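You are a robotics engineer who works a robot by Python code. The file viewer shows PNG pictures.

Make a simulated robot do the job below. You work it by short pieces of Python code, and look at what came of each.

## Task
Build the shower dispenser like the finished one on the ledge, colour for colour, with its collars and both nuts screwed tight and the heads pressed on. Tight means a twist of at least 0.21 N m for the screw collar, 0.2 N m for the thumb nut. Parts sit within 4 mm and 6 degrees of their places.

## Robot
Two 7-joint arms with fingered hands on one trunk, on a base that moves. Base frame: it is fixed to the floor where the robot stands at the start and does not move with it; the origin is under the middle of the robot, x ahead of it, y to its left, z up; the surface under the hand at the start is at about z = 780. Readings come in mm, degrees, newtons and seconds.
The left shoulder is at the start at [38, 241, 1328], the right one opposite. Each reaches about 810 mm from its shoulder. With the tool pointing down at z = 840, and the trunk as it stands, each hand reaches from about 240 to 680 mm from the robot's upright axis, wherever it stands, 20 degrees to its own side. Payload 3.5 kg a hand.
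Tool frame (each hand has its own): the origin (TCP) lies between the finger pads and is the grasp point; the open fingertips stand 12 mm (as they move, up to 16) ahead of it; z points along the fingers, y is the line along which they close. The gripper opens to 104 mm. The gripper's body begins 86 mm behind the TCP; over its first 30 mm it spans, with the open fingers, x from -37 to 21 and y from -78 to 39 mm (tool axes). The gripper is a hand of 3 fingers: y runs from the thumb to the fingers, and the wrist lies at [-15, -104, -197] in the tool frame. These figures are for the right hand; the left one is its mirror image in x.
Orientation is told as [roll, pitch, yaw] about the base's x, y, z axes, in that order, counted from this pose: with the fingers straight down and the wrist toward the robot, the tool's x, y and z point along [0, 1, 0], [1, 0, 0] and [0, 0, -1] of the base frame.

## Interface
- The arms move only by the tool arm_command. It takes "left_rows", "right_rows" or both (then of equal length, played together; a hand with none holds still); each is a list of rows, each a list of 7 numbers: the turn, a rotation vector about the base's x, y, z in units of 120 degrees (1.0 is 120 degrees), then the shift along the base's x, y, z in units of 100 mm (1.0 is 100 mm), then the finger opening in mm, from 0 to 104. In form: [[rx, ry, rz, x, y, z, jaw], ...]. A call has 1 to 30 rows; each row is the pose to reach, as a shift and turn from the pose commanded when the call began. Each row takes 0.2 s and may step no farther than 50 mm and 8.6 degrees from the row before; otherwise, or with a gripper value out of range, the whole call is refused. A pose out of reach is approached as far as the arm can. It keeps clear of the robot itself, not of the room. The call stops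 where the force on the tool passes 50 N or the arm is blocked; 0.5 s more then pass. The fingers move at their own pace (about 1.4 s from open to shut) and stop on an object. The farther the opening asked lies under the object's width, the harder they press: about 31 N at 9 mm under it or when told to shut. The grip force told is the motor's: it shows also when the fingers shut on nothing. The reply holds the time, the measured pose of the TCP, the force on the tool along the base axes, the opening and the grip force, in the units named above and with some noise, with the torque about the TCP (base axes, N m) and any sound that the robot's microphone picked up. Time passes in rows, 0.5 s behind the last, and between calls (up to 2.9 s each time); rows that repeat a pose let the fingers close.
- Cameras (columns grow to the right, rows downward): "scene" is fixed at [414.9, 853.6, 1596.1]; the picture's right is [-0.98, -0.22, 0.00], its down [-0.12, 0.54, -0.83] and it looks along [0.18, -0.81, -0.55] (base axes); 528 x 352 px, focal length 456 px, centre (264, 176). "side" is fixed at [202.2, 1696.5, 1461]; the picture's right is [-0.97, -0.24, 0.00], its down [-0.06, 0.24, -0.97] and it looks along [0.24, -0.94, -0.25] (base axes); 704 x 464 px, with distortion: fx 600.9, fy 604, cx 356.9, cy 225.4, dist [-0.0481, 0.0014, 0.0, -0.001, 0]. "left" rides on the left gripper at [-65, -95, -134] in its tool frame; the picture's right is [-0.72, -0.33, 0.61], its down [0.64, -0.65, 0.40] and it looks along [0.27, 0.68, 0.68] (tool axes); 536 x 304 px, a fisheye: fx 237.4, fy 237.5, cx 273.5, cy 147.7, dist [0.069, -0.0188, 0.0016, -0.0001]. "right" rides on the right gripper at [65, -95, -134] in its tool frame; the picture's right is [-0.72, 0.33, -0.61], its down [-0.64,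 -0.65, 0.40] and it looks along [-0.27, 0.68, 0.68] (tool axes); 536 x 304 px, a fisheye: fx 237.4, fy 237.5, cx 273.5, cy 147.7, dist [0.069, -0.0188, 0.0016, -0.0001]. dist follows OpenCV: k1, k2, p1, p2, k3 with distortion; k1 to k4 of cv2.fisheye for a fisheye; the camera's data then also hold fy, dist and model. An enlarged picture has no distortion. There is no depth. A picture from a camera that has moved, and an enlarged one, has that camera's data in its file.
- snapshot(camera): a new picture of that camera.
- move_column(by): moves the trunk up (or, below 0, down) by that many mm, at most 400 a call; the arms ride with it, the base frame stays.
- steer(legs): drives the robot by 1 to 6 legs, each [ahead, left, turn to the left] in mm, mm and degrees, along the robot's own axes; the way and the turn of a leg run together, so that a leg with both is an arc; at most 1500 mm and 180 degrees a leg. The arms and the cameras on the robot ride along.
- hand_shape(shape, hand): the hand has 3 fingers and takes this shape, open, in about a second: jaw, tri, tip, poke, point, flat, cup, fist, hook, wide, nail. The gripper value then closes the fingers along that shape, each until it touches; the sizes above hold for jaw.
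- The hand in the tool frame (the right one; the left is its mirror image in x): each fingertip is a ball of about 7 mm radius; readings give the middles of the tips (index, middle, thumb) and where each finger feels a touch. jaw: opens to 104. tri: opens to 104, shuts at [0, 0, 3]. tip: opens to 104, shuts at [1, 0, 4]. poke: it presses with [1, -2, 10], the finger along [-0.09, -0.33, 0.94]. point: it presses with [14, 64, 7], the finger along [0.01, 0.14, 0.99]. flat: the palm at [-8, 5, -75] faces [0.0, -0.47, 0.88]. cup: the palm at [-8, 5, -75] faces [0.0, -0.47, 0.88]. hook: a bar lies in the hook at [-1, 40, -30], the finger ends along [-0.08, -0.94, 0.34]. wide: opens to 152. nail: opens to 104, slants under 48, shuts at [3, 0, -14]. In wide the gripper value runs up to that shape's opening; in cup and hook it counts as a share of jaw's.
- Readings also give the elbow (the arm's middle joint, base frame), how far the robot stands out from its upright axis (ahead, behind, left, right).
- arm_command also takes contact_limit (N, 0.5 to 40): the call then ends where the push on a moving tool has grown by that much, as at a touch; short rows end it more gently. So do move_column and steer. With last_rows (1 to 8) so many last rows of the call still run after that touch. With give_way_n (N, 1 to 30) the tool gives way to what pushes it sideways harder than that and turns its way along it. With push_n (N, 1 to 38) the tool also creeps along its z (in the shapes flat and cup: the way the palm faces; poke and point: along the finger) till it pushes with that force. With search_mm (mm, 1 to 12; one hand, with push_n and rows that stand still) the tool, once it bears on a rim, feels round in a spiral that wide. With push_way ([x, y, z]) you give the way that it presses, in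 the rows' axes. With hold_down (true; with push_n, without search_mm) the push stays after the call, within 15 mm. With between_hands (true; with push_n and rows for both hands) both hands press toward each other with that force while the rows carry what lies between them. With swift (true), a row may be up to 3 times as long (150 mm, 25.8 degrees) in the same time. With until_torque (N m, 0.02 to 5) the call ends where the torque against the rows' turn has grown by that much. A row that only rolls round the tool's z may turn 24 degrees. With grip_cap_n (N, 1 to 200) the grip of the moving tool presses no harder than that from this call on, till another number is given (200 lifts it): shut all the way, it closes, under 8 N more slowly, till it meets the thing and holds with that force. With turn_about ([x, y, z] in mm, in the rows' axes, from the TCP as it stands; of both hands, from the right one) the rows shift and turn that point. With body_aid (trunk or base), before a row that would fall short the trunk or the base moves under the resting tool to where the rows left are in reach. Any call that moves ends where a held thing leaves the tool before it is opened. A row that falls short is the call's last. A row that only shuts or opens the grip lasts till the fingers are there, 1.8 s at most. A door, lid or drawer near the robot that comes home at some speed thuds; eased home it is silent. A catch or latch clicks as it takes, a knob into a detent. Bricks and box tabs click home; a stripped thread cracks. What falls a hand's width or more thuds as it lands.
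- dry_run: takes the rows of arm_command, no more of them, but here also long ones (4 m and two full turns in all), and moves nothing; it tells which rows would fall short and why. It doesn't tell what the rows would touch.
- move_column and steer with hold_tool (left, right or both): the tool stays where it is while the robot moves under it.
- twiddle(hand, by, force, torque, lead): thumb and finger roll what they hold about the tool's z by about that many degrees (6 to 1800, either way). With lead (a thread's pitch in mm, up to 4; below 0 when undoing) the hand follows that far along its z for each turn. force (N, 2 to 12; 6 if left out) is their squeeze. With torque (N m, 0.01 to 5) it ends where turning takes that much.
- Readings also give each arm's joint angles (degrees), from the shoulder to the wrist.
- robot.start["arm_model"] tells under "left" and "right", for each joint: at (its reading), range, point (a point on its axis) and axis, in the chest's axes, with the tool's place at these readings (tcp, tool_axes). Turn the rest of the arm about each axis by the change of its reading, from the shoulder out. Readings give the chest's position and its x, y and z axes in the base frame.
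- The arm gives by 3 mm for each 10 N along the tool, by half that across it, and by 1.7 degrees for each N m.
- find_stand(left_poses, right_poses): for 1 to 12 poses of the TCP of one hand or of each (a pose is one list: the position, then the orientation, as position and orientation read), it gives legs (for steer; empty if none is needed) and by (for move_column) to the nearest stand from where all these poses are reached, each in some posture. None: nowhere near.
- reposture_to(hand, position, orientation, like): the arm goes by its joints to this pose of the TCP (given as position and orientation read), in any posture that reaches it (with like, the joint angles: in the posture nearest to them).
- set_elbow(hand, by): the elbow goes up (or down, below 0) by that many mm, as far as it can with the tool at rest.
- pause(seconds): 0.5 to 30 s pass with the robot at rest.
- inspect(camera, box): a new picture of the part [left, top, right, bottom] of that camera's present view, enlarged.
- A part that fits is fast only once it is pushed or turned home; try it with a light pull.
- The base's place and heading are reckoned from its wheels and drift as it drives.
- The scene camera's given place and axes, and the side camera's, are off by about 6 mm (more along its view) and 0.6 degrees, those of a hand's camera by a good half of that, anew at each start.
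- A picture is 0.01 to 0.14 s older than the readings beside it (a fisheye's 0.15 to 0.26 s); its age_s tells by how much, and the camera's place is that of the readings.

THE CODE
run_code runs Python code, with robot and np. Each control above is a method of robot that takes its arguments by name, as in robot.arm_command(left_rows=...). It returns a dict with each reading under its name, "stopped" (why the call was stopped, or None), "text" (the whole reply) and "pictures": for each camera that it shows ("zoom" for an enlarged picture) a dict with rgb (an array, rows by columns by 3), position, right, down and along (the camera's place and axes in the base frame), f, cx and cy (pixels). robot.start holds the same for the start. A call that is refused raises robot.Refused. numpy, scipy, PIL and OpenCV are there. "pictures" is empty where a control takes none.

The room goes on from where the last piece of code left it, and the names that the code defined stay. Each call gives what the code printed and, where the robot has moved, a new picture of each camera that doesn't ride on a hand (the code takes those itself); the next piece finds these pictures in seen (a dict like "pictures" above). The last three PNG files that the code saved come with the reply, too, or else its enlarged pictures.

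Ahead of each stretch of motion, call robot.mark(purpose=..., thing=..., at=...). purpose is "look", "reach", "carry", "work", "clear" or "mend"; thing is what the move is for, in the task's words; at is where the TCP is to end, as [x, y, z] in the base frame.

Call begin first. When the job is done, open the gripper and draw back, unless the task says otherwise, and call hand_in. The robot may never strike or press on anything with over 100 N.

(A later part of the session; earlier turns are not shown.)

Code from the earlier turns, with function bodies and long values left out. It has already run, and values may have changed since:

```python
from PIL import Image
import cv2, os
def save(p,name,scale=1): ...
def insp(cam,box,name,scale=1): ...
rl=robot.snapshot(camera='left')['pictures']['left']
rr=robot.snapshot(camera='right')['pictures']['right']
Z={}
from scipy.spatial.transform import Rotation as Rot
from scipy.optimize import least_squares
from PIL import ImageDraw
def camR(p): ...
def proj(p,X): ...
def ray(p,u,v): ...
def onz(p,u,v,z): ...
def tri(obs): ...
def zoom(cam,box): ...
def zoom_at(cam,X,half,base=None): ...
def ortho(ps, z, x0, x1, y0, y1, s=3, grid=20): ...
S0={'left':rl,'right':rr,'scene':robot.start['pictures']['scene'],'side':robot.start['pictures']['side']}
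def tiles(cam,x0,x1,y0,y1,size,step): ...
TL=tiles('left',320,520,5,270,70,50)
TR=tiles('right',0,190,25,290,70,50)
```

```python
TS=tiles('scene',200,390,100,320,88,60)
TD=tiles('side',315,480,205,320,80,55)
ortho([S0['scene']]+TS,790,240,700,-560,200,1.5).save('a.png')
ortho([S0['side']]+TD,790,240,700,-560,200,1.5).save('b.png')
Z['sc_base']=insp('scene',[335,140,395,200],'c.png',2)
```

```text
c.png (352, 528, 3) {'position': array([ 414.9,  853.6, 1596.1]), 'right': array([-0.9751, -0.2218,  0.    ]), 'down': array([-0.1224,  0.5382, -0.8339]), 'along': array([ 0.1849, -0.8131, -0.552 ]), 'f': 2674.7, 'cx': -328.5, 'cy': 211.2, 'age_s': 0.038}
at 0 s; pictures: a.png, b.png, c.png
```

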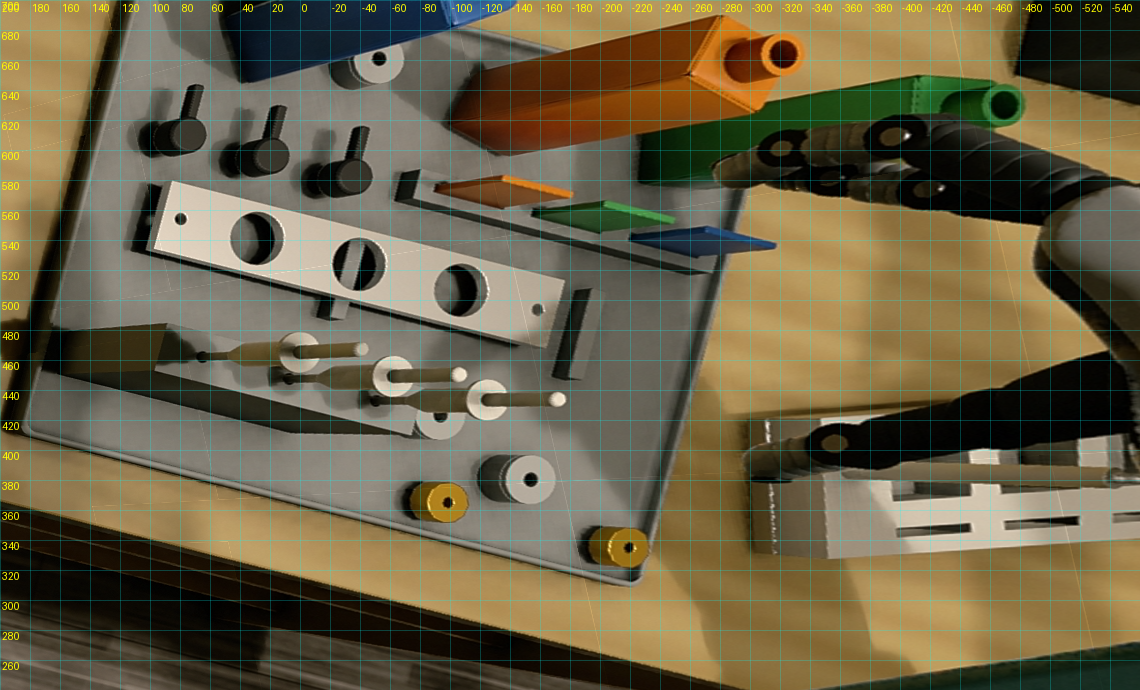

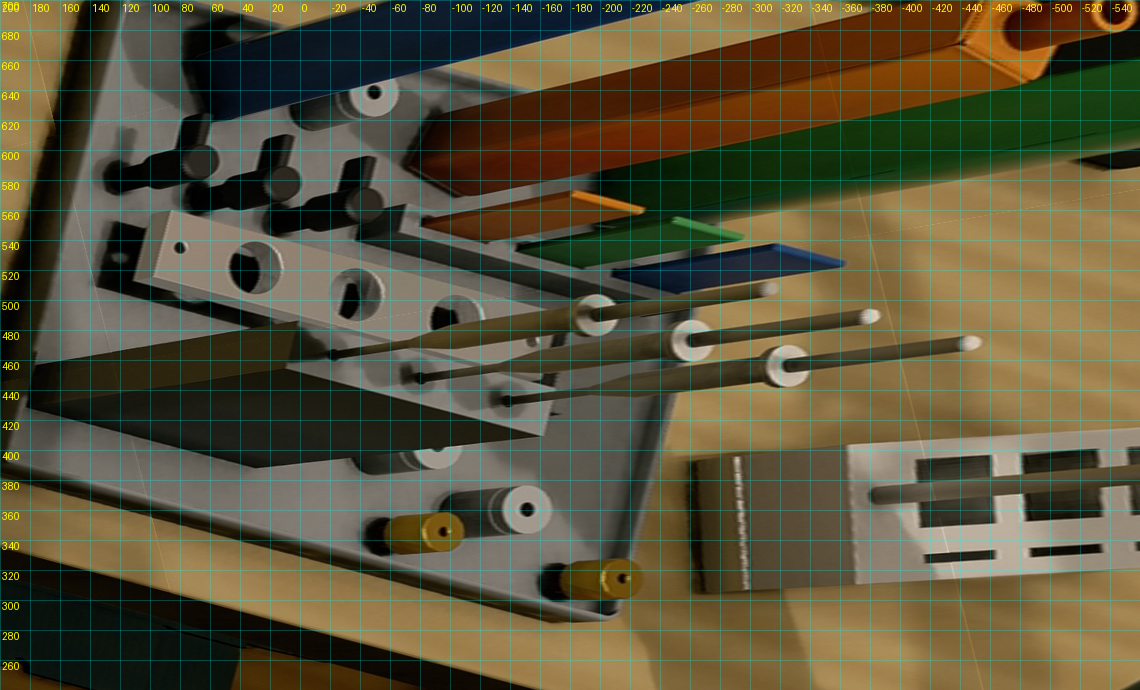

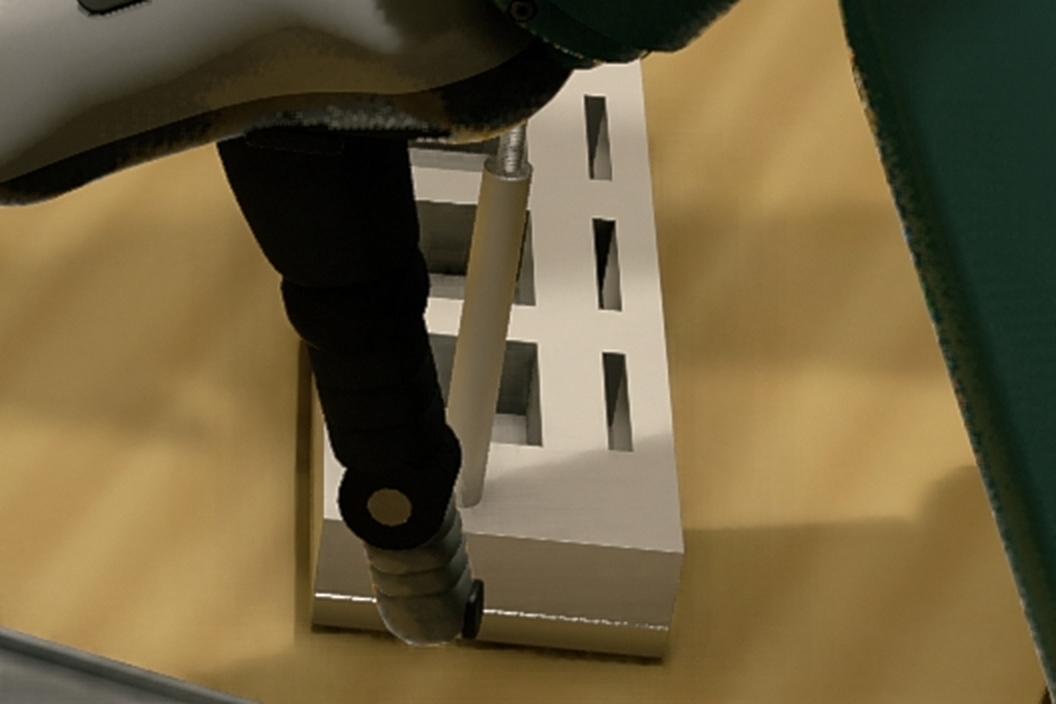

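```python
def oL(c,r): return np.array([700-r/2.4,200-c/2.4,790.])
def oS(c,r): return np.array([700-r/1.5,200-c/1.5,790.])
F={
'PL':dict(left=(221,368),right=(221,386),scene=(180.5,218.5),side=(180,247.5)),
'PR':dict(left=(782.5,520),right=(778,533),scene=(538,309)),
'H1':dict(left=(341,400.5),right=(340,418),scene=(257,238),side=(256,267)),
'H2':dict(left=(501.5,444),right=(499.5,460),scene=(359,264),side=(357,294.5)),
'H3':dict(left=(662,487.5),right=(658.5,502),scene=(462,290)),
'cA':dict(left=(532.5,118),right=(528.5,137.5),scene=(379.5,58.5),side=(374.5,92)),
'cB':dict(left=(629.5,685.5),right=(627,698),scene=(440,416)),
'cC':dict(left=(771.5,790),right=(769,800.5),scene=(531,479.5),side=(527,509.5)),
'n1':dict(left=(643.5,825),right=(644,836),scene=(447.5,502),side=(443,531)),
'n2':dict(right=(927,909),scene=(629,547),side=(623,578)),
'oN':dict(right=(646,39),scene=(783,53),side=(1113,13)),
'gN':dict(right=(1039,131),scene=(1003,103)),
'p1':dict(left=(52,478),scene=(362,349),side=(770,289)),
'p2':dict(left=(239.5,532),scene=(459.5,374),side=(871,316)),
'p3':dict(left=(429,582),scene=(557,399),side=(971,343)),
'h1':dict(left=(219,228),right=(209,251),scene=(188,134),side=(201,161)),
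'h2':dict(left=(350,263),right=(339,283),scene=(271,155),side=(283,183)),
'h3':dict(left=(482,299),right=(469,318),scene=(354,176),side=(365,204)),
'pc1':dict(left=(207,308.5),right=(207,327),scene=(172,181),side=(172,211)),
'pc2':dict(left=(179,414),right=(179,432),scene=(153,249),side=(153,278)),
'pc3':dict(left=(824.5,474.5),right=(819.5,488),scene=(565,281)),
'pc4':dict(left=(796,580),right=(792,593),scene=(547,348)),
}
cams=['left','right','scene','side']
obs=[]
for n,d in F.items():
    for c,uv in d.items():
        P=(oL if c in('left','right') else oS)(*uv); dd=P-S0[c]['position']; obs.append((n,c,dd/np.linalg.norm(dd)))
names=list(F)
def res0(x):
    r=[]
    for n,c,d in obs:
        i=cams.index(c); t=x[i*6:i*6+3]; w=x[i*6+3:i*6+6]
        X=x[24+3*names.index(n):][:3]
        dd=Rot.from_rotvec(np.radians(w)).apply(d)
        r+=list(np.cross(X-S0[c]['position']-t,dd)/(0.4 if i<2 else 0.6))
    for i in range(4):
        r+=list(x[i*6:i*6+3]/(2.2 if i<2 else 5)); r+=list(x[i*6+3:i*6+6]/(0.25 if i<2 else .45))
    return np.array(r)
x0=np.concatenate([np.zeros(24)]+[[500,0,800]]*len(names)).astype(float)
sol=least_squares(res0,x0); x=sol.x
print(np.round(x[:24].reshape(4,6),2), np.sqrt(np.mean(sol.fun**2)))
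P0={n:x[24+3*i:][:3] for i,n in enumerate(names)}
for n in names: print(n,np.round(P0[n],1))
COR0={c:x[i*6:i*6+6].copy() for i,c in enumerate(cams)}
def corr_world(p,cw):
    q=dict(p); R=Rot.from_rotvec(np.radians(cw[3:])); q['position']=np.asarray(p['position'])+cw[:3]
    for k in('right','down','along'): q[k]=R.apply(p[k])
    return q
```

```text
[[-1.87 -0.91 -1.41 -0.17  0.04  0.22]
 [ 1.16  0.76  1.81  0.08 -0.18 -0.05]
 [ 1.94 -0.16 -3.75  0.6   0.47 -0.43]
 [ 1.74  0.94  1.69  0.17 -0.21  0.22]] 0.31753509315475154
PL [540.7 105.9 797.2]
PR [ 479.7 -124.   797.2]
H1 [527.6  56.8 797.3]
H2 [510.1  -9.  797.2]
H3 [492.6 -74.6 797.4]
cA [643.1 -21.  797.5]
cB [411.6 -61.6 797. ]
cC [ 369.3 -120.1  796.8]
n1 [354.8 -68.1 795.7]
n2 [ 324.6 -185.1  795.7]
oN [ 609.2 -109.6  916.4]
gN [ 581.3 -229.7  915.8]
p1 [448.4 143.5 939.4]
p2 [434.3  92.  939.3]
p3 [420.7  39.9 938.9]
h1 [594.1 106.6 803.2]
h2 [580.4  53.6 803.3]
h3 [5.663e+02 6.000e-01 8.032e+02]
pc1 [564.9 111.6 797.4]
pc2 [521.5 123.1 797.2]
pc3 [ 498.2 -141.1  797.3]
pc4 [ 454.9 -129.7  797.2]
at 0 s; pictures: none, as the robot has not moved
```

```python
def zc(cam,box,name=None,scale=1.5):
    p=corr_world(zoom(cam,box),COR0[cam])
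    if name: save(p,name,scale)
    return p
sb=zc('side',[420,208,490,278],'a.png',2)
cb=zc('scene',[335,140,395,200],'b.png',2)
rb=zc('right',[105,255,195,304],'c.png',2)
print(sb['rgb'].shape,cb['rgb'].shape,rb['rgb'].shape)
```

```text
(461, 704, 3) (352, 528, 3) (536, 536, 3)
at 0 s; pictures: a.png, b.png, c.png
```

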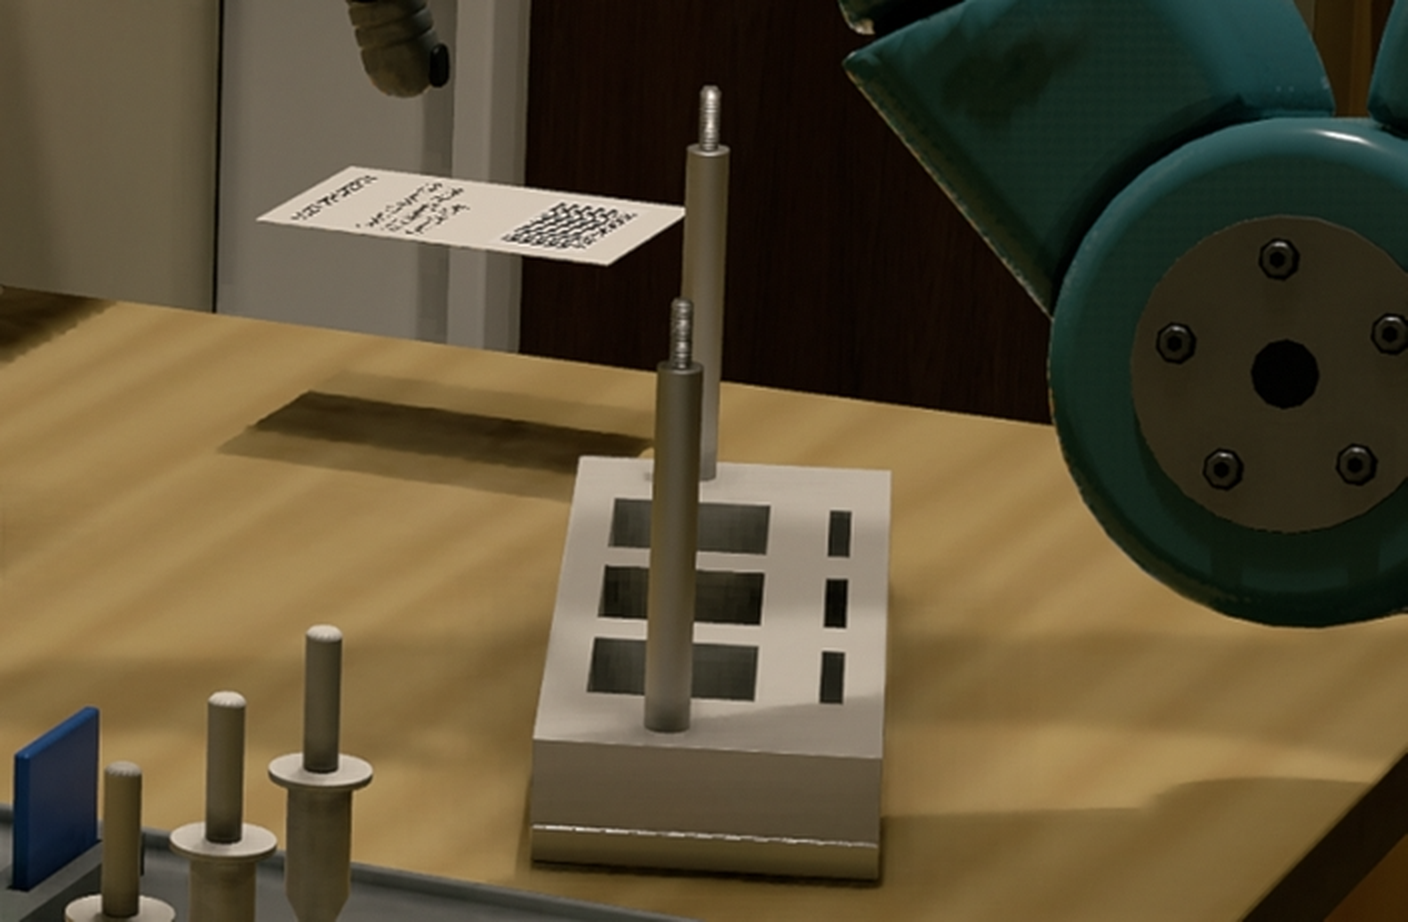

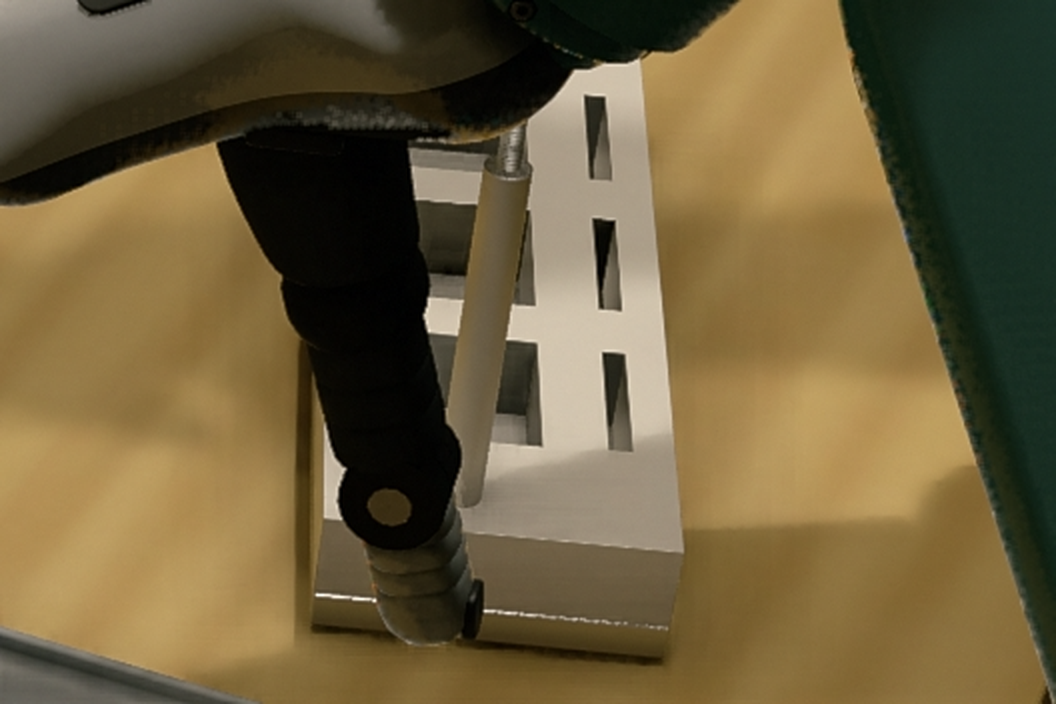

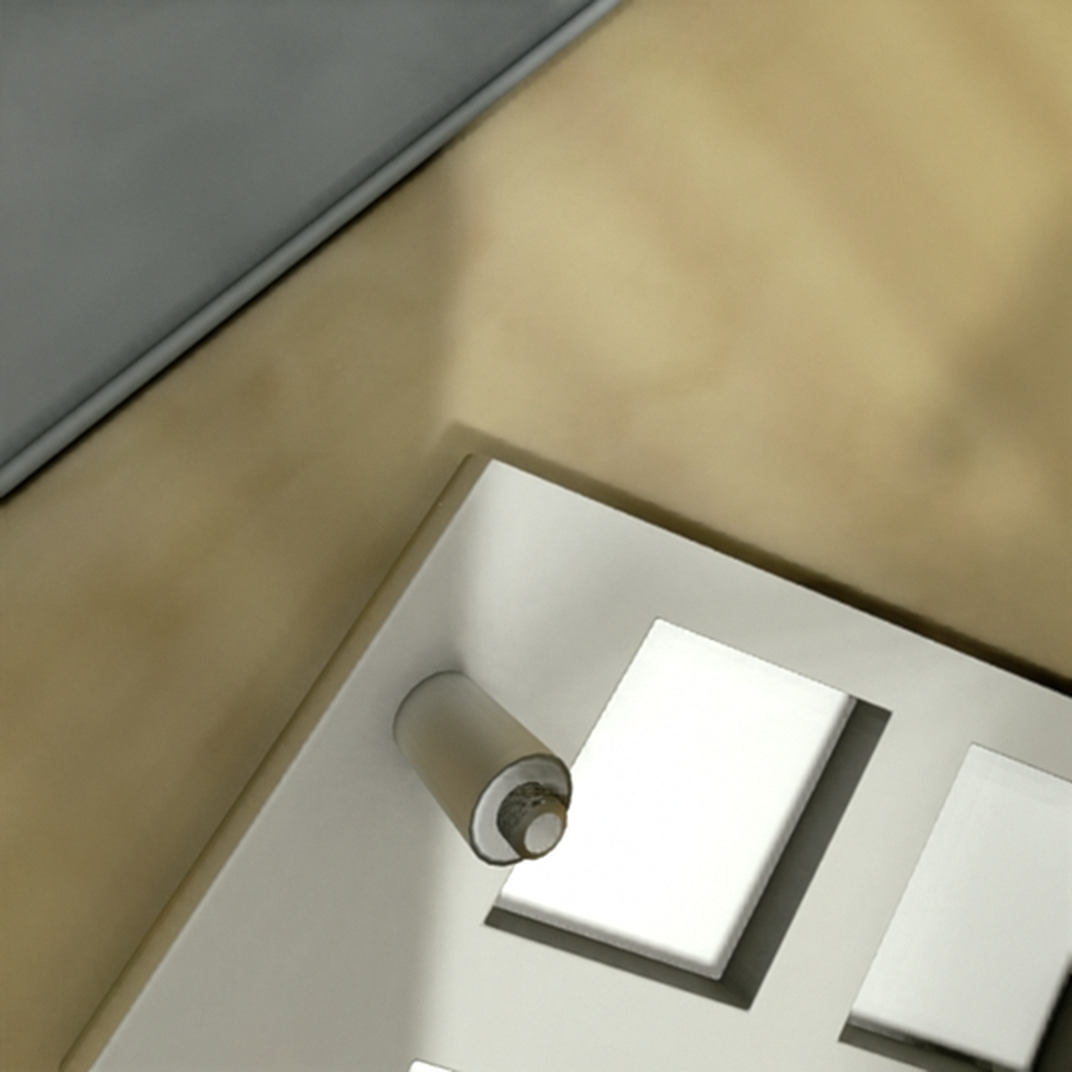

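```python
def T(*o,s=2): 
    X,r=tri([(p,(u+.5)/s-.5,(v+.5)/s-.5) for p,u,v in o]); return np.round(X,1),r
print('corner back-left',T((sb,534,740),(cb,324,519),(rb,492,460)))
print('corner front-left',T((sb,883,757),(cb,683,553)))
print('bottom front-left',T((sb,879,875),(cb,663,657)))
print('pocket1 front-left',T((sb,755,700),(cb,542,446),(rb,485,923)))
print('pocket1 front-right',T((sb,758,646),(cb,538,343),(rb,751,1009)))
print('pocket1 back-left',T((sb,587,691),(rb,657,618)))
print('pocket1 back-right',T((sb,594,638),(rb,892,712)))
print('pocket2 front-left',T((sb,761,625),(cb,535,305),(rb,839,1041)))
print('stud top',T((sb,682,301),(rb,543,833)))
print('post top',T((sb,680,367),(cb,508,170),(rb,520,810)))
print('slot1',T((sb,842,703),(cb,633,450)),T((sb,819,702),(cb,609,450)),T((sb,845,652),(cb,625,353)))
zt=819
for n,uv in dict(fl=(883,757),bl=(534,740),fr=(891,471),br=(580,457)).items(): print(n,onz(sb,uv[0]/2,uv[1]/2,zt).round(1))
s1=zc('side',[196,125,284,183],'a.png',2)
s2=zc('scene',[0,60,140,155],'b.png',2)
s3=zc('scene',[10,140,165,235],'c.png',2)
s4=zc('side',[200,165,296,225])
```

```text
corner back-left (array([ 407.6, -285. ,  810.8]), array([0.3, 0.4, 0.2]))
corner front-left (array([ 318.1, -287.1,  812.5]), array([0.2, 0.2]))
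bottom front-left (array([ 318.1, -286.9,  780.3]), array([0.6, 0.6]))
pocket1 front-left (array([ 354.5, -330.3,  811.3]), array([0.5, 0.5, 0.3]))
pocket1 front-right (array([ 357.6, -380.6,  810.6]), array([0.5, 0.8, 0.4]))
pocket1 back-left (array([ 398.5, -327.3,  811.9]), array([0.1, 0.1]))
pocket1 back-right (array([ 401.7, -377.6,  810.9]), array([0.1, 0.1]))
pocket2 front-left (array([ 358.6, -398.5,  811. ]), array([0.3, 0.5, 0.2]))
stud top (array([ 375. , -302.9,  927.1]), array([0.1, 0.1]))
post top (array([ 374.7, -302.6,  909. ]), array([0.6, 0.7, 0.2]))
slot1 (array([ 331.6, -330.8,  812.5]), array([0.1, 0.1])) (array([ 337.6, -328.9,  812.9]), array([0., 0.])) (array([ 334.4, -377.8,  811.9]), array([0., 0.]))
fl [ 316.6 -267.3  819. ]
bl [ 404.9 -260.3  819. ]
fr [ 333.1 -531.2  819. ]
br [ 421.5 -524.9  819. ]
at 0 s; pictures: a.png, b.png, c.png
```

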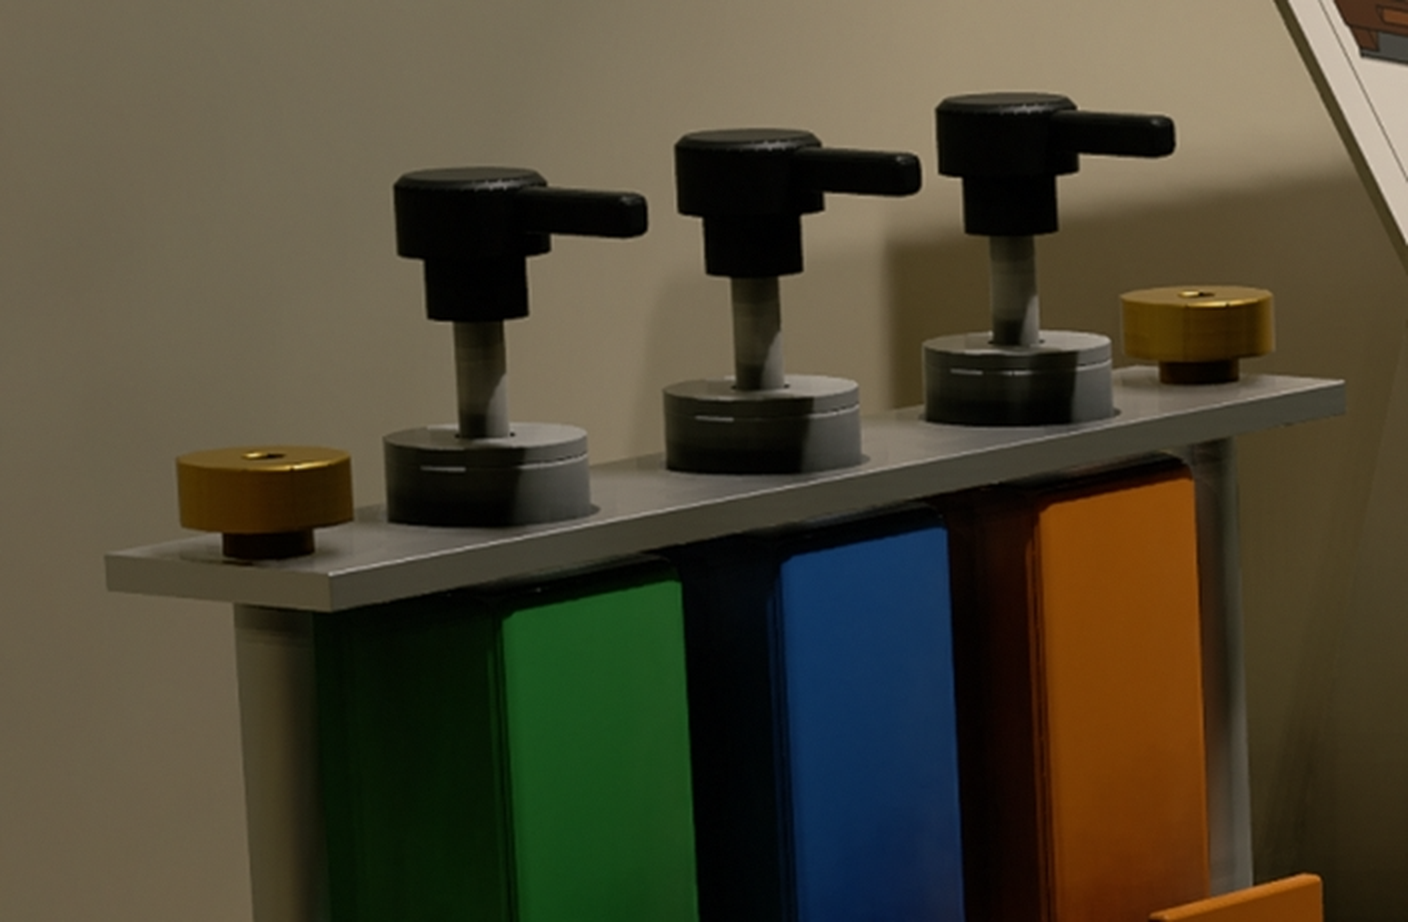

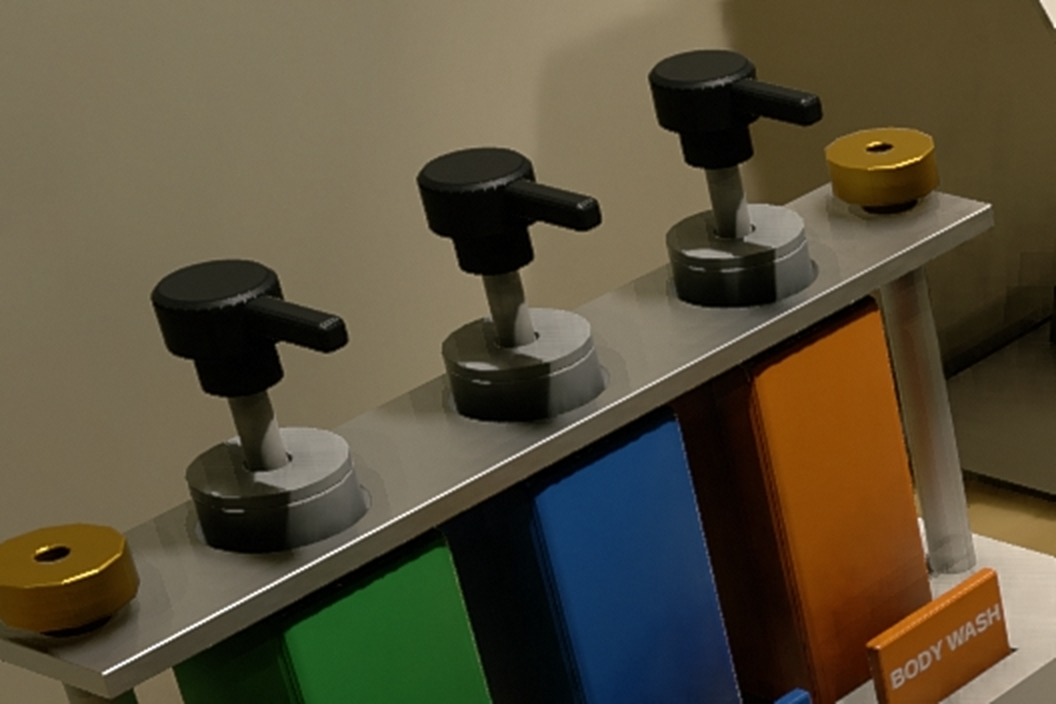

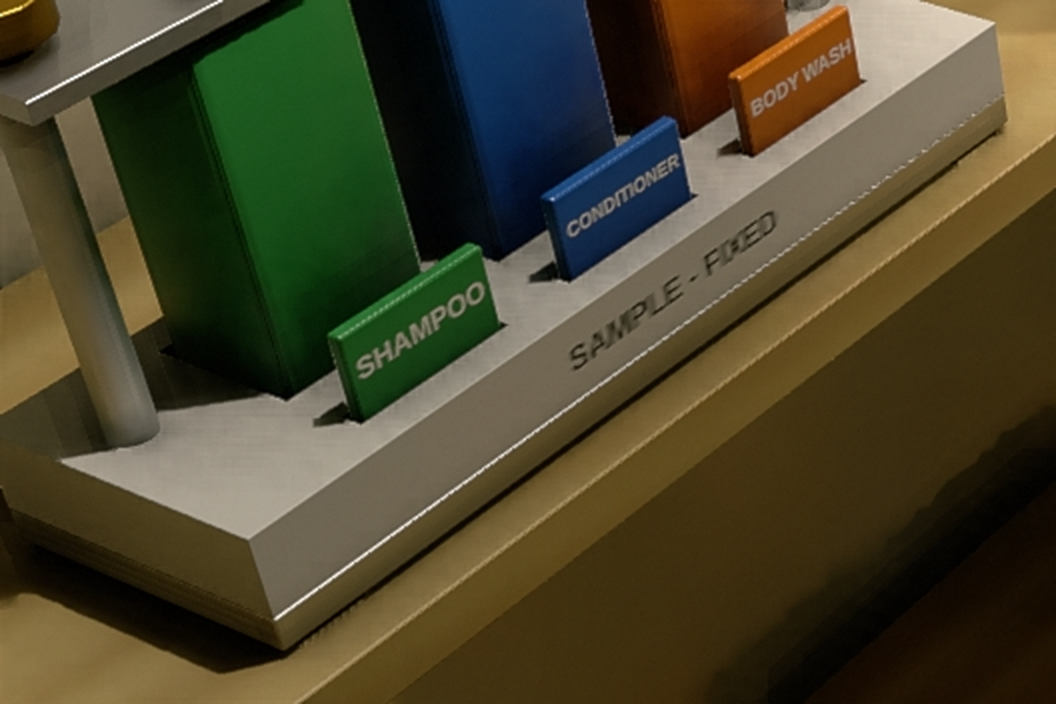

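```python
print('plate corner FL top',T((s1,329,574),(s2,104,677)))
print('plate corner FL bot',T((s1,331,611),(s2,109,698)))
print('plate corner FR top',T((s1,1344,381),(s2,991,205)))
print('nut1 top',T((s1,264,456),(s2,52,553)))
print('nut2 top',T((s1,1196,295),(s2,879,147)))
print('collar1 top',T((s1,485,435),(s2,269,462)))
print('collar2 top',T((s1,761,386),(s2,517,339)))
print('collar3 top',T((s1,1017,341),(s2,734,230)))
print('head1 top',T((s1,469,176),(s2,213,283)))
print('head2 top',T((s1,747,136),(s2,475,169)))
print('head3 top',T((s1,1005,101),(s2,702,68)))
print('spout1 tip',T((s1,640,214),(s2,338,335)))
print('spout2 tip',T((s1,914,174),(s2,593,213)))
print('spout3 tip',T((s1,1168,135),(s2,814,108)))
k=2/1.5
print('base FL top',T((s4,313*k,455*k),(s3,248,539)))
print('base FR top',T((s4,1009*k,253*k),(s3,994,21)))
print('base FL bot',T((s4,320*k,601*k),(s3,283,650)))
print('label top L',T((s4,396*k,308*k),(s3,341,338)))
print('label top R',T((s4,518*k,277*k),(s3,479,248)))
print('label slot L',T((s4,402*k,411*k),(s3,361,421)))
TLc=[corr_world(p,COR0['left']) for p in [rl]+TL]; TRc=[corr_world(p,COR0['right']) for p in [rr]+TR]
ortho(TRc,902,540,700,-270,90,3).save('a.png')
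ortho(TLc,902,540,700,-270,90,3).save('b.png')
A=ortho(TRc,820,490,590,-250,-40,5); B=ortho(TLc,820,490,590,-250,-40,5)
Image.fromarray(np.vstack([np.array(A),np.array(B)])).save('c.png')
```

```text
plate corner FL top (array([ 894.3,  374.3, 1246.9]), array([1., 1.]))
plate corner FL bot (array([ 895.1,  373.6, 1241.3]), array([0.6, 0.6]))
plate corner FR top (array([ 827.7,  121. , 1246.7]), array([0.8, 0.8]))
nut1 top (array([ 914. ,  356.1, 1262.2]), array([0.6, 0.6]))
nut2 top (array([ 853.2,  125.7, 1261.7]), array([0.7, 0.7]))
collar1 top (array([ 900.8,  306.7, 1259.2]), array([0.9, 0.9]))
collar2 top (array([ 883. ,  241.6, 1259.4]), array([0.8, 0.8]))
collar3 top (array([ 865.8,  175.8, 1259.4]), array([0.7, 0.7]))
head1 top (array([ 900.8,  307. , 1300.4]), array([0.9, 0.9]))
head2 top (array([ 883. ,  241.5, 1300.3]), array([1.1, 1.1]))
head3 top (array([ 866. ,  175.1, 1300. ]), array([1.1, 1.1]))
spout1 tip (array([ 867.7,  315.5, 1296.1]), array([0.8, 0.8]))
spout2 tip (array([ 850.9,  248.6, 1295.9]), array([0.7, 0.7]))
spout3 tip (array([ 833.4,  183.2, 1296. ]), array([0.6, 0.6]))
base FL top (array([ 863.4,  386.4, 1142.7]), array([0.5, 0.5]))
base FR top (array([ 795. ,  125.5, 1142.6]), array([0.6, 0.6]))
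base FL bot (array([ 863.9,  386.4, 1109.1]), array([0.3, 0.3]))
label top L (array([ 863.5,  339.8, 1166.8]), array([0.8, 0.8]))
label top R (array([ 852.5,  297.8, 1166.5]), array([0.7, 0.7]))
label slot L (array([ 863.2,  341.2, 1143.2]), array([0.4, 0.4]))
at 0 s; pictures: a.png, b.png, c.png
```

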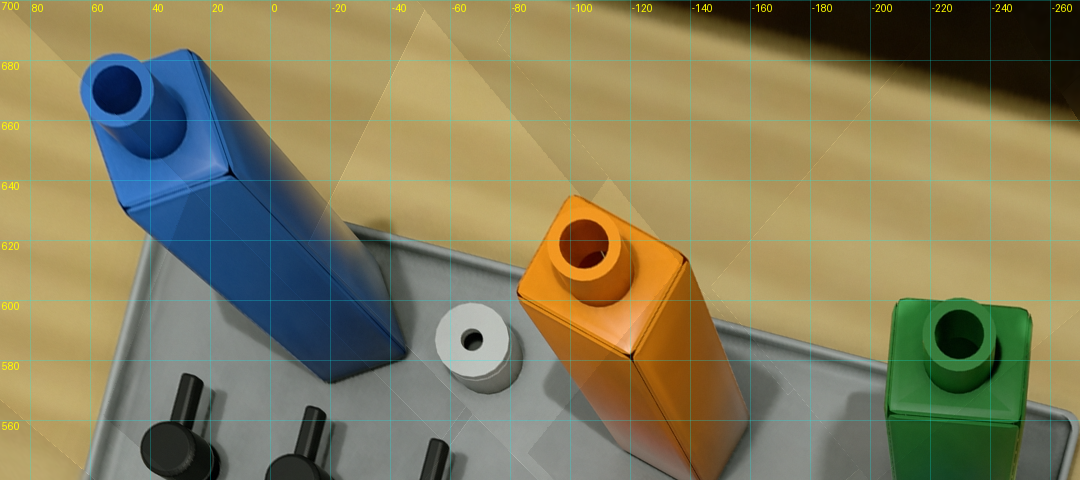

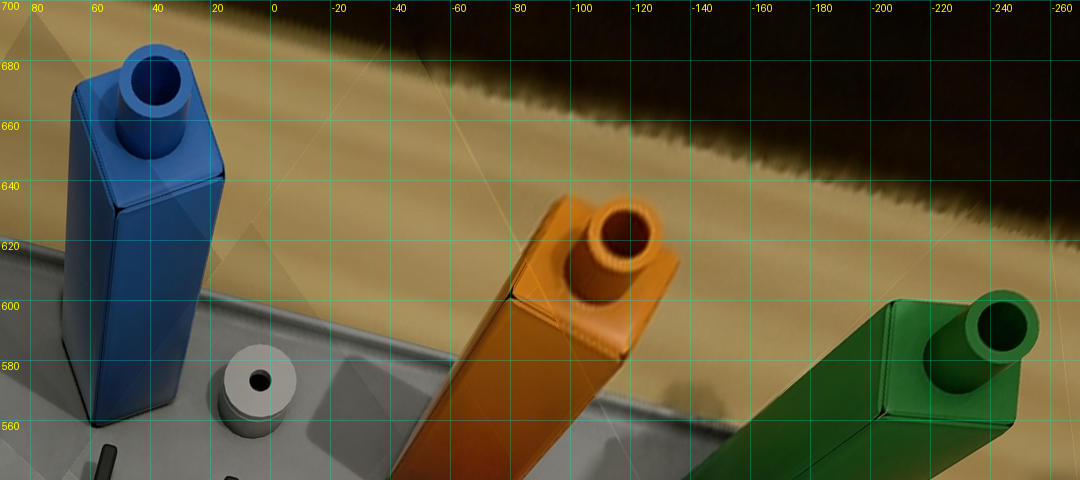

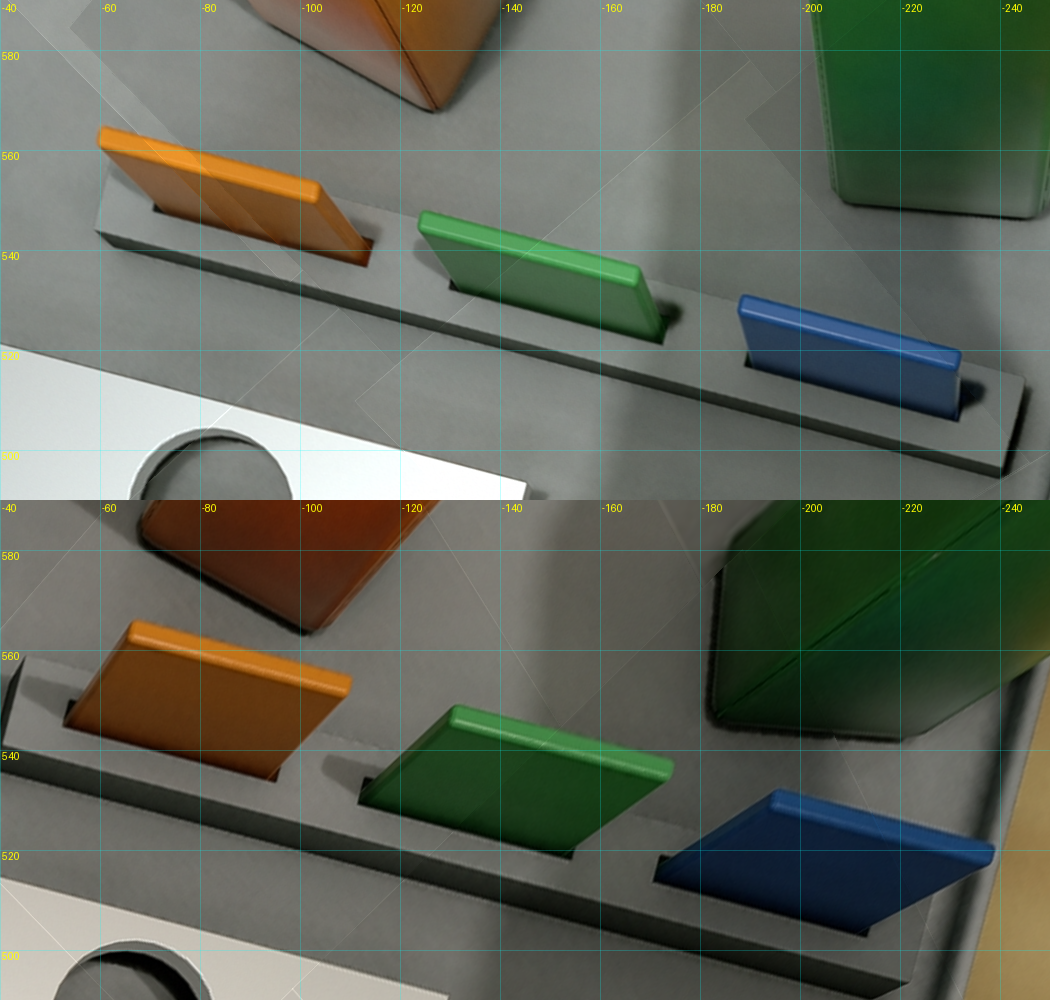

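```python
AM=robot.start['arm_model']
R0=np.array([[0,1,0],[1,0,0],[0,0,-1.]]).T  # columns = tool axes
def Rtool(rpy): return Rot.from_euler('xyz',rpy,degrees=True).as_matrix()@R0
def fk(hand,q,cp,ca):
    m=AM[hand]; R=np.eye(3); t=np.zeros(3); pts=[]
    for i in range(7):
        a=np.array(m['axis'][i]); p=np.array(m['point'][i])
        pts.append(R@p+t)
        Ri=Rot.from_rotvec(a*np.radians(q[i]-m['at'][i])).as_matrix()
        t=t+R@(p-Ri@p); R=R@Ri
    C=np.array(ca).T
    return np.array(cp)+C@(R@np.array(m['tcp'])+t), C@R@np.array(m['tool_axes']).T, np.array(cp)+np.array(pts)@C.T
CP=np.array(robot.start['chest position']); CA=np.array(robot.start['chest axes'])
print(fk('right',AM['right']['at'],CP,CA))
def ik(hand,pos,rpy,q0=None,dz=0,cp=None):
    m=AM[hand]; lo,hi=np.array(m['range']).T; Rt=Rtool(rpy)
    q0=np.array(m['at'] if q0 is None else q0,float); cp=(CP if cp is None else cp)+[0,0,dz]
    def f(q):
        p,R,_=fk(hand,q,cp,CA)
        return np.concatenate([(p-pos),200*Rot.from_matrix(R@Rt.T).as_rotvec(),0.002*(q-q0)])
    s=least_squares(f,np.clip(q0,lo+1.1,hi-1.1),bounds=(lo+1,hi-1),max_nfev=80)
    return s.x,np.linalg.norm(s.fun[:6])
def sweep(hand,pos,dz,y0=0):
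    out={}
    for sg in(1,-1):
        q=None
        for y in range(y0,y0+sg*200,sg*15):
            q,e=ik(hand,np.array(pos,float),[0,0,y],q,dz); out[y]=e
    ok=[y for y in sorted(out) if out[y]<1]
    return ok
import time; t=time.time()
for dz in(0,-100):
    for n,pos in dict(blue=[657,39,885],head1=[594,107,797],labO=[557,-84,815],slot1=[334,-354,825],slot3=[343,-490,825],top1=[378,-354,965],top3=[387,-490,965]).items():
        ok=sweep('right',pos,dz); print(dz,n,(ok[0],ok[-1],len(ok)) if ok else None)
print(time.time()-t)
```

```text
(array([ 490.41781, -289.2    , 1120.57951]), array([[-2.1483000e-04,  9.9993681e-01,  9.9870000e-05],
       [ 1.0000000e+00,  3.0000000e-04, -3.0000000e-04],
       [-2.8955000e-04,  9.9870000e-05, -9.9993681e-01]]), array([[  37.974  , -172.9    , 1327.594  ],
       [  37.974  , -239.9    , 1327.594  ],
       [  80.49023, -284.4    , 1261.27359],
       [ 204.75432, -384.8    , 1120.34908],
       [ 278.58948, -366.6    , 1174.90212],
       [ 386.00878, -304.3    , 1317.77456],
       [ 419.04036, -304.3    , 1273.85886]]))
0 blue None
0 head1 None
0 labO (-45, 60, 8)
0 slot1 (-195, 195, 27)
0 slot3 (-195, 105, 21)
0 top1 (-195, 195, 24)
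0 top3 (-195, 165, 25)
-100 blue None
-100 head1 None
-100 labO (-75, 90, 12)
-100 slot1 (-135, 195, 23)
-100 slot3 (-195, 165, 25)
-100 top1 (-105, 195, 21)
-100 top3 (-195, 165, 25)
26.122488021850586
at 0 s; pictures: none, as the robot has not moved
```

```python
def rod(a,t):
    K=np.array([[0,-a[2],a[1]],[a[2],0,-a[0]],[-a[1],a[0],0]]); return np.eye(3)+np.sin(t)*K+(1-np.cos(t))*K@K
def fkJ(hand,q,cp,ca):
    m=AM[hand]; R=np.eye(3); t=np.zeros(3); pts=[]; ax=[]
    for i in range(7):
        a=np.array(m['axis'][i]); a=a/np.linalg.norm(a); p=np.array(m['point'][i])
        pts.append(R@p+t); ax.append(R@a)
        Ri=rod(a,np.radians(q[i]-m['at'][i])); t=t+R@(p-Ri@p); R=R@Ri
    C=np.array(ca).T
    P=np.array(cp)+C@(R@np.array(m['tcp'])+t); pts=np.array(cp)+np.array(pts)@C.T; ax=np.array(ax)@C.T
    J=np.vstack([np.cross(ax,P-pts).T,200*ax.T])
    return P,C@R@np.array(m['tool_axes']).T,pts,J
def ik2(hand,pos,rpy,q,cp,ca,it=40):
    lo,hi=np.array(AM[hand]['range']).T; Rt=Rtool(rpy); q=np.array(q,float)
    for k in range(it):
        P,R,pts,J=fkJ(hand,q,cp,ca); E=Rt@R.T
        e=np.concatenate([pos-P,200*Rot.from_matrix(E).as_rotvec()])
        if np.linalg.norm(e)<.2: break
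        w=np.ones(7)
        for _ in range(2):
            Jw=J*w; dq=w*(Jw.T@np.linalg.solve(Jw@Jw.T+200*np.eye(6),e))
            bad=((q>=hi-2.01)&(dq>0))|((q<=lo+2.01)&(dq<0))
            if not bad.any(): break
            w[bad]=0
        dq=np.degrees(dq); dq*=min(1,15/np.abs(dq).max()); q=np.clip(q+dq,lo+2,hi-2)
    return q,np.linalg.norm(e),pts
def stand(sx,sy,th,dz):
    R=Rot.from_euler('z',th,degrees=True).as_matrix()
    return R@(CP-[1.9,-2.9,0])+[1.9+sx,-2.9+sy,dz], CA@R.T
poses=dict(green=([581,-229,885],-4),orange=([609,-110,885],-28),blue109=([659,39,885],109),blue19=([659,39,885],19),
 labO75=([557,-84,815],75),labO=([557,-84,815],-15),head75=([594,107,797],75),head45=([594,107,797],45),colA=([643,-21,790],10),pump=([448,143,1010],30),nut2=([325,-185,790],0),
 slot1m87=([334,-354,825],-87),slot3m87=([343,-490,825],-87),slot3_183=([343,-490,825],-176),top1m87=([378,-354,990],-87),top1=([378,-354,1030],4),top3=([387,-490,1030],4),nutL=([375,-303,925],4),nutR=([390,-541,925],4))
def dist(cp,ca,pos,yaw):
    sh=cp+np.array(ca).T@[20,-240.5,0]; w=np.array(pos)+Rtool([0,0,yaw])@[-15,-104,-197]; return np.linalg.norm(w-sh)
print(list(poses))
for th in(0,15,25,35):
  for s in(0,80):
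    for dz in(-50,-120):
        cp,ca=stand(s*.26,s*.97,th,dz)
        print(th,s,dz,[int(dist(cp,ca,*v)) for v in poses.values()])
q=np.array(AM['right']['at']); 
for e in (2,20,40,144):
    q[3]=e; pts=fkJ('right',q,CP,CA)[2]; print(e,np.linalg.norm(pts[5]-pts[1]))
```

```text
['green', 'orange', 'blue109', 'blue19', 'labO75', 'labO', 'head75', 'head45', 'colA', 'pump', 'nut2', 'slot1m87', 'slot3m87', 'slot3_183', 'top1m87', 'top1', 'top3', 'nutL', 'nutR']
0 0 -50 [479, 537, 721, 608, 574, 520, 659, 626, 611, 461, 345, 376, 409, 532, 332, 278, 370, 293, 436]
0 0 -120 [455, 515, 705, 589, 545, 488, 632, 598, 581, 456, 289, 332, 370, 502, 320, 274, 367, 263, 417]
0 80 -50 [466, 499, 685, 564, 554, 483, 617, 581, 575, 395, 334, 371, 430, 555, 324, 308, 419, 310, 486]
0 80 -120 [442, 476, 669, 544, 524, 449, 588, 550, 543, 389, 276, 327, 393, 526, 312, 304, 416, 281, 469]
15 0 -50 [425, 479, 661, 549, 520, 468, 604, 572, 557, 408, 316, 335, 377, 496, 276, 239, 348, 255, 419]
15 0 -120 [398, 455, 644, 529, 488, 432, 574, 541, 524, 402, 253, 285, 334, 464, 261, 235, 344, 219, 399]
15 80 -50 [417, 443, 626, 506, 503, 432, 562, 527, 522, 339, 312, 338, 406, 525, 276, 283, 406, 283, 477]
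15 80 -120 [389, 416, 608, 483, 470, 393, 530, 493, 486, 332, 249, 289, 366, 495, 261, 279, 403, 251, 459]
25 0 -50 [394, 442, 622, 511, 488, 434, 567, 536, 522, 369, 303, 315, 366, 482, 245, 229, 347, 241, 421]
25 0 -120 [365, 416, 604, 488, 454, 395, 536, 503, 487, 363, 236, 262, 322, 448, 228, 224, 344, 203, 400]
25 80 -50 [391, 408, 589, 468, 475, 402, 527, 493, 489, 300, 307, 325, 402, 516, 254, 282, 411, 279, 483]
25 80 -120 [362, 379, 569, 444, 440, 359, 493, 456, 451, 291, 242, 274, 361, 486, 239, 279, 408, 247, 465]
35 0 -50 [370, 407, 586, 474, 461, 403, 532, 502, 490, 330, 296, 303, 365, 477, 223, 232, 359, 239, 433]
35 0 -120 [338, 378, 567, 449, 425, 361, 499, 466, 452, 322, 228, 247, 320, 443, 205, 227, 356, 201, 413]
35 80 -50 [374, 377, 556, 434, 453, 375, 495, 461, 460, 260, 309, 322, 407, 517, 245, 295, 427, 287, 499]
35 80 -120 [343, 346, 535, 407, 416, 330, 458, 421, 420, 250, 244, 270, 368, 486, 228, 291, 424, 256, 482]
2 580.8268673590212
20 581.1077994254256
40 564.6763288334931
144 234.97356798516591
at 0 s; pictures: none, as the robot has not moved
```

```python
def track(hand,way,q,cp,ca,step=25):
    # way: list of (pos,yaw); follow continuously
    worst=0; qs=[]; p0,y0=np.array(way[0][0],float),way[0][1]
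    q,e,pts=ik2(hand,p0,[0,0,y0],q,cp,ca,100); errs=[e]; qs=[q]
    for p1,y1 in way[1:]:
        p1=np.array(p1,float); n=int(max(np.linalg.norm(p1-p0)/step,abs(y1-y0)/10,1))+1; w=0
        for s in np.linspace(0,1,n+1)[1:]:
            q,e,pts=ik2(hand,p0+(p1-p0)*s,[0,0,y0+(y1-y0)*s],q,cp,ca,15); w=max(w,e)
        errs.append(w); qs.append(q); p0,y0=p1,y1
    return np.array(errs),qs
W=dict(
 labflipN=[([557,-84,815],-15),([557,-84,900],-15),([340,-490,960],-176),([343,-490,825],-176)],
 labflipN1=[([540,-148,815],-15),([540,-148,900],-15),([334,-354,960],-176),([334,-354,825],-176)],
 labW=[([557,-84,815],75),([557,-84,900],75),([343,-490,900],-86),([343,-490,825],-86)],
 blue=[([659,39,885],19),([659,39,1000],19),([382,-422,960],-86),([382,-422,893],-86)],
 green=[([581,-229,885],-4),([581,-229,950],-4),([378,-354,960],4),([378,-354,893],4)],
 head=[([594,107,797],75),([594,107,900],75),([378,-354,1000],-86),([378,-354,960],-86)],
 pump=[([448,143,925],10),([448,143,1010],10),([378,-354,1060],4),([378,-354,940],4)],
 nut=[([325,-185,790],4),([325,-185,960],4),([375,-303,960],4),([375,-303,925],4),([390,-541,925],4)],
 colA=[([643,-21,790],20),([643,-21,900],20),([378,-354,990],4)])
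t=time.time()
for th,s,dz in[(15,80,-50),(15,80,-120),(20,80,-80),(25,40,-50),(25,40,-100),(25,80,-50),(30,0,-80)]:
    cp,ca=stand(s*.26,s*.97,th,dz)
    print(th,s,dz,{k:int(track('right',w,AM['right']['at'],cp,ca)[0].max()) for k,w in W.items()})
print(time.time()-t)
z=insp('side',[375,95,485,225],'a.png',2)
z=insp('scene',[280,95,400,200],'b.png',2)
```

```text
15 80 -50 {'labflipN': 0, 'labflipN1': 0, 'labW': 0, 'blue': 0, 'green': 0, 'head': 0, 'pump': 57, 'nut': 59, 'colA': 0}
15 80 -120 {'labflipN': 0, 'labflipN1': 0, 'labW': 0, 'blue': 0, 'green': 0, 'head': 70, 'pump': 95, 'nut': 80, 'colA': 0}
20 80 -80 {'labflipN': 0, 'labflipN1': 0, 'labW': 0, 'blue': 0, 'green': 0, 'head': 13, 'pump': 78, 'nut': 75, 'colA': 0}
25 40 -50 {'labflipN': 0, 'labflipN1': 0, 'labW': 0, 'blue': 0, 'green': 0, 'head': 13, 'pump': 72, 'nut': 78, 'colA': 0}
25 40 -100 {'labflipN': 0, 'labflipN1': 0, 'labW': 0, 'blue': 0, 'green': 0, 'head': 91, 'pump': 91, 'nut': 97, 'colA': 0}
25 80 -50 {'labflipN': 0, 'labflipN1': 0, 'labW': 0, 'blue': 0, 'green': 0, 'head': 16, 'pump': 76, 'nut': 64, 'colA': 0}
30 0 -80 {'labflipN': 0, 'labflipN1': 0, 'labW': 0, 'blue': 0, 'green': 2, 'head': 84, 'pump': 85, 'nut': 104, 'colA': 11}
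4.348033666610718
a.png (461, 704, 3) {'position': array([ 202.2, 1696.5, 1461. ]), 'right': array([-0.97 , -0.243,  0.   ]), 'down': array([-0.0607,  0.2422, -0.9683]), 'along': array([ 0.2353, -0.9393, -0.2497]), 'f': 2130.6, 'cx': 91.5, 'cy': 462.2, 'age_s': 0.043}
b.png (352, 528, 3) {'position': array([ 414.9,  853.6, 1596.1]), 'right': array([-0.9751, -0.2218,  0.    ]), 'down': array([-0.1224,  0.5382, -0.8339]), 'along': array([ 0.1849, -0.8131, -0.552 ]), 'f': 1528.4, 'cx': 9.2, 'cy': 271.5, 'age_s': 0.038}
at 0 s; pictures: a.png, b.png
```

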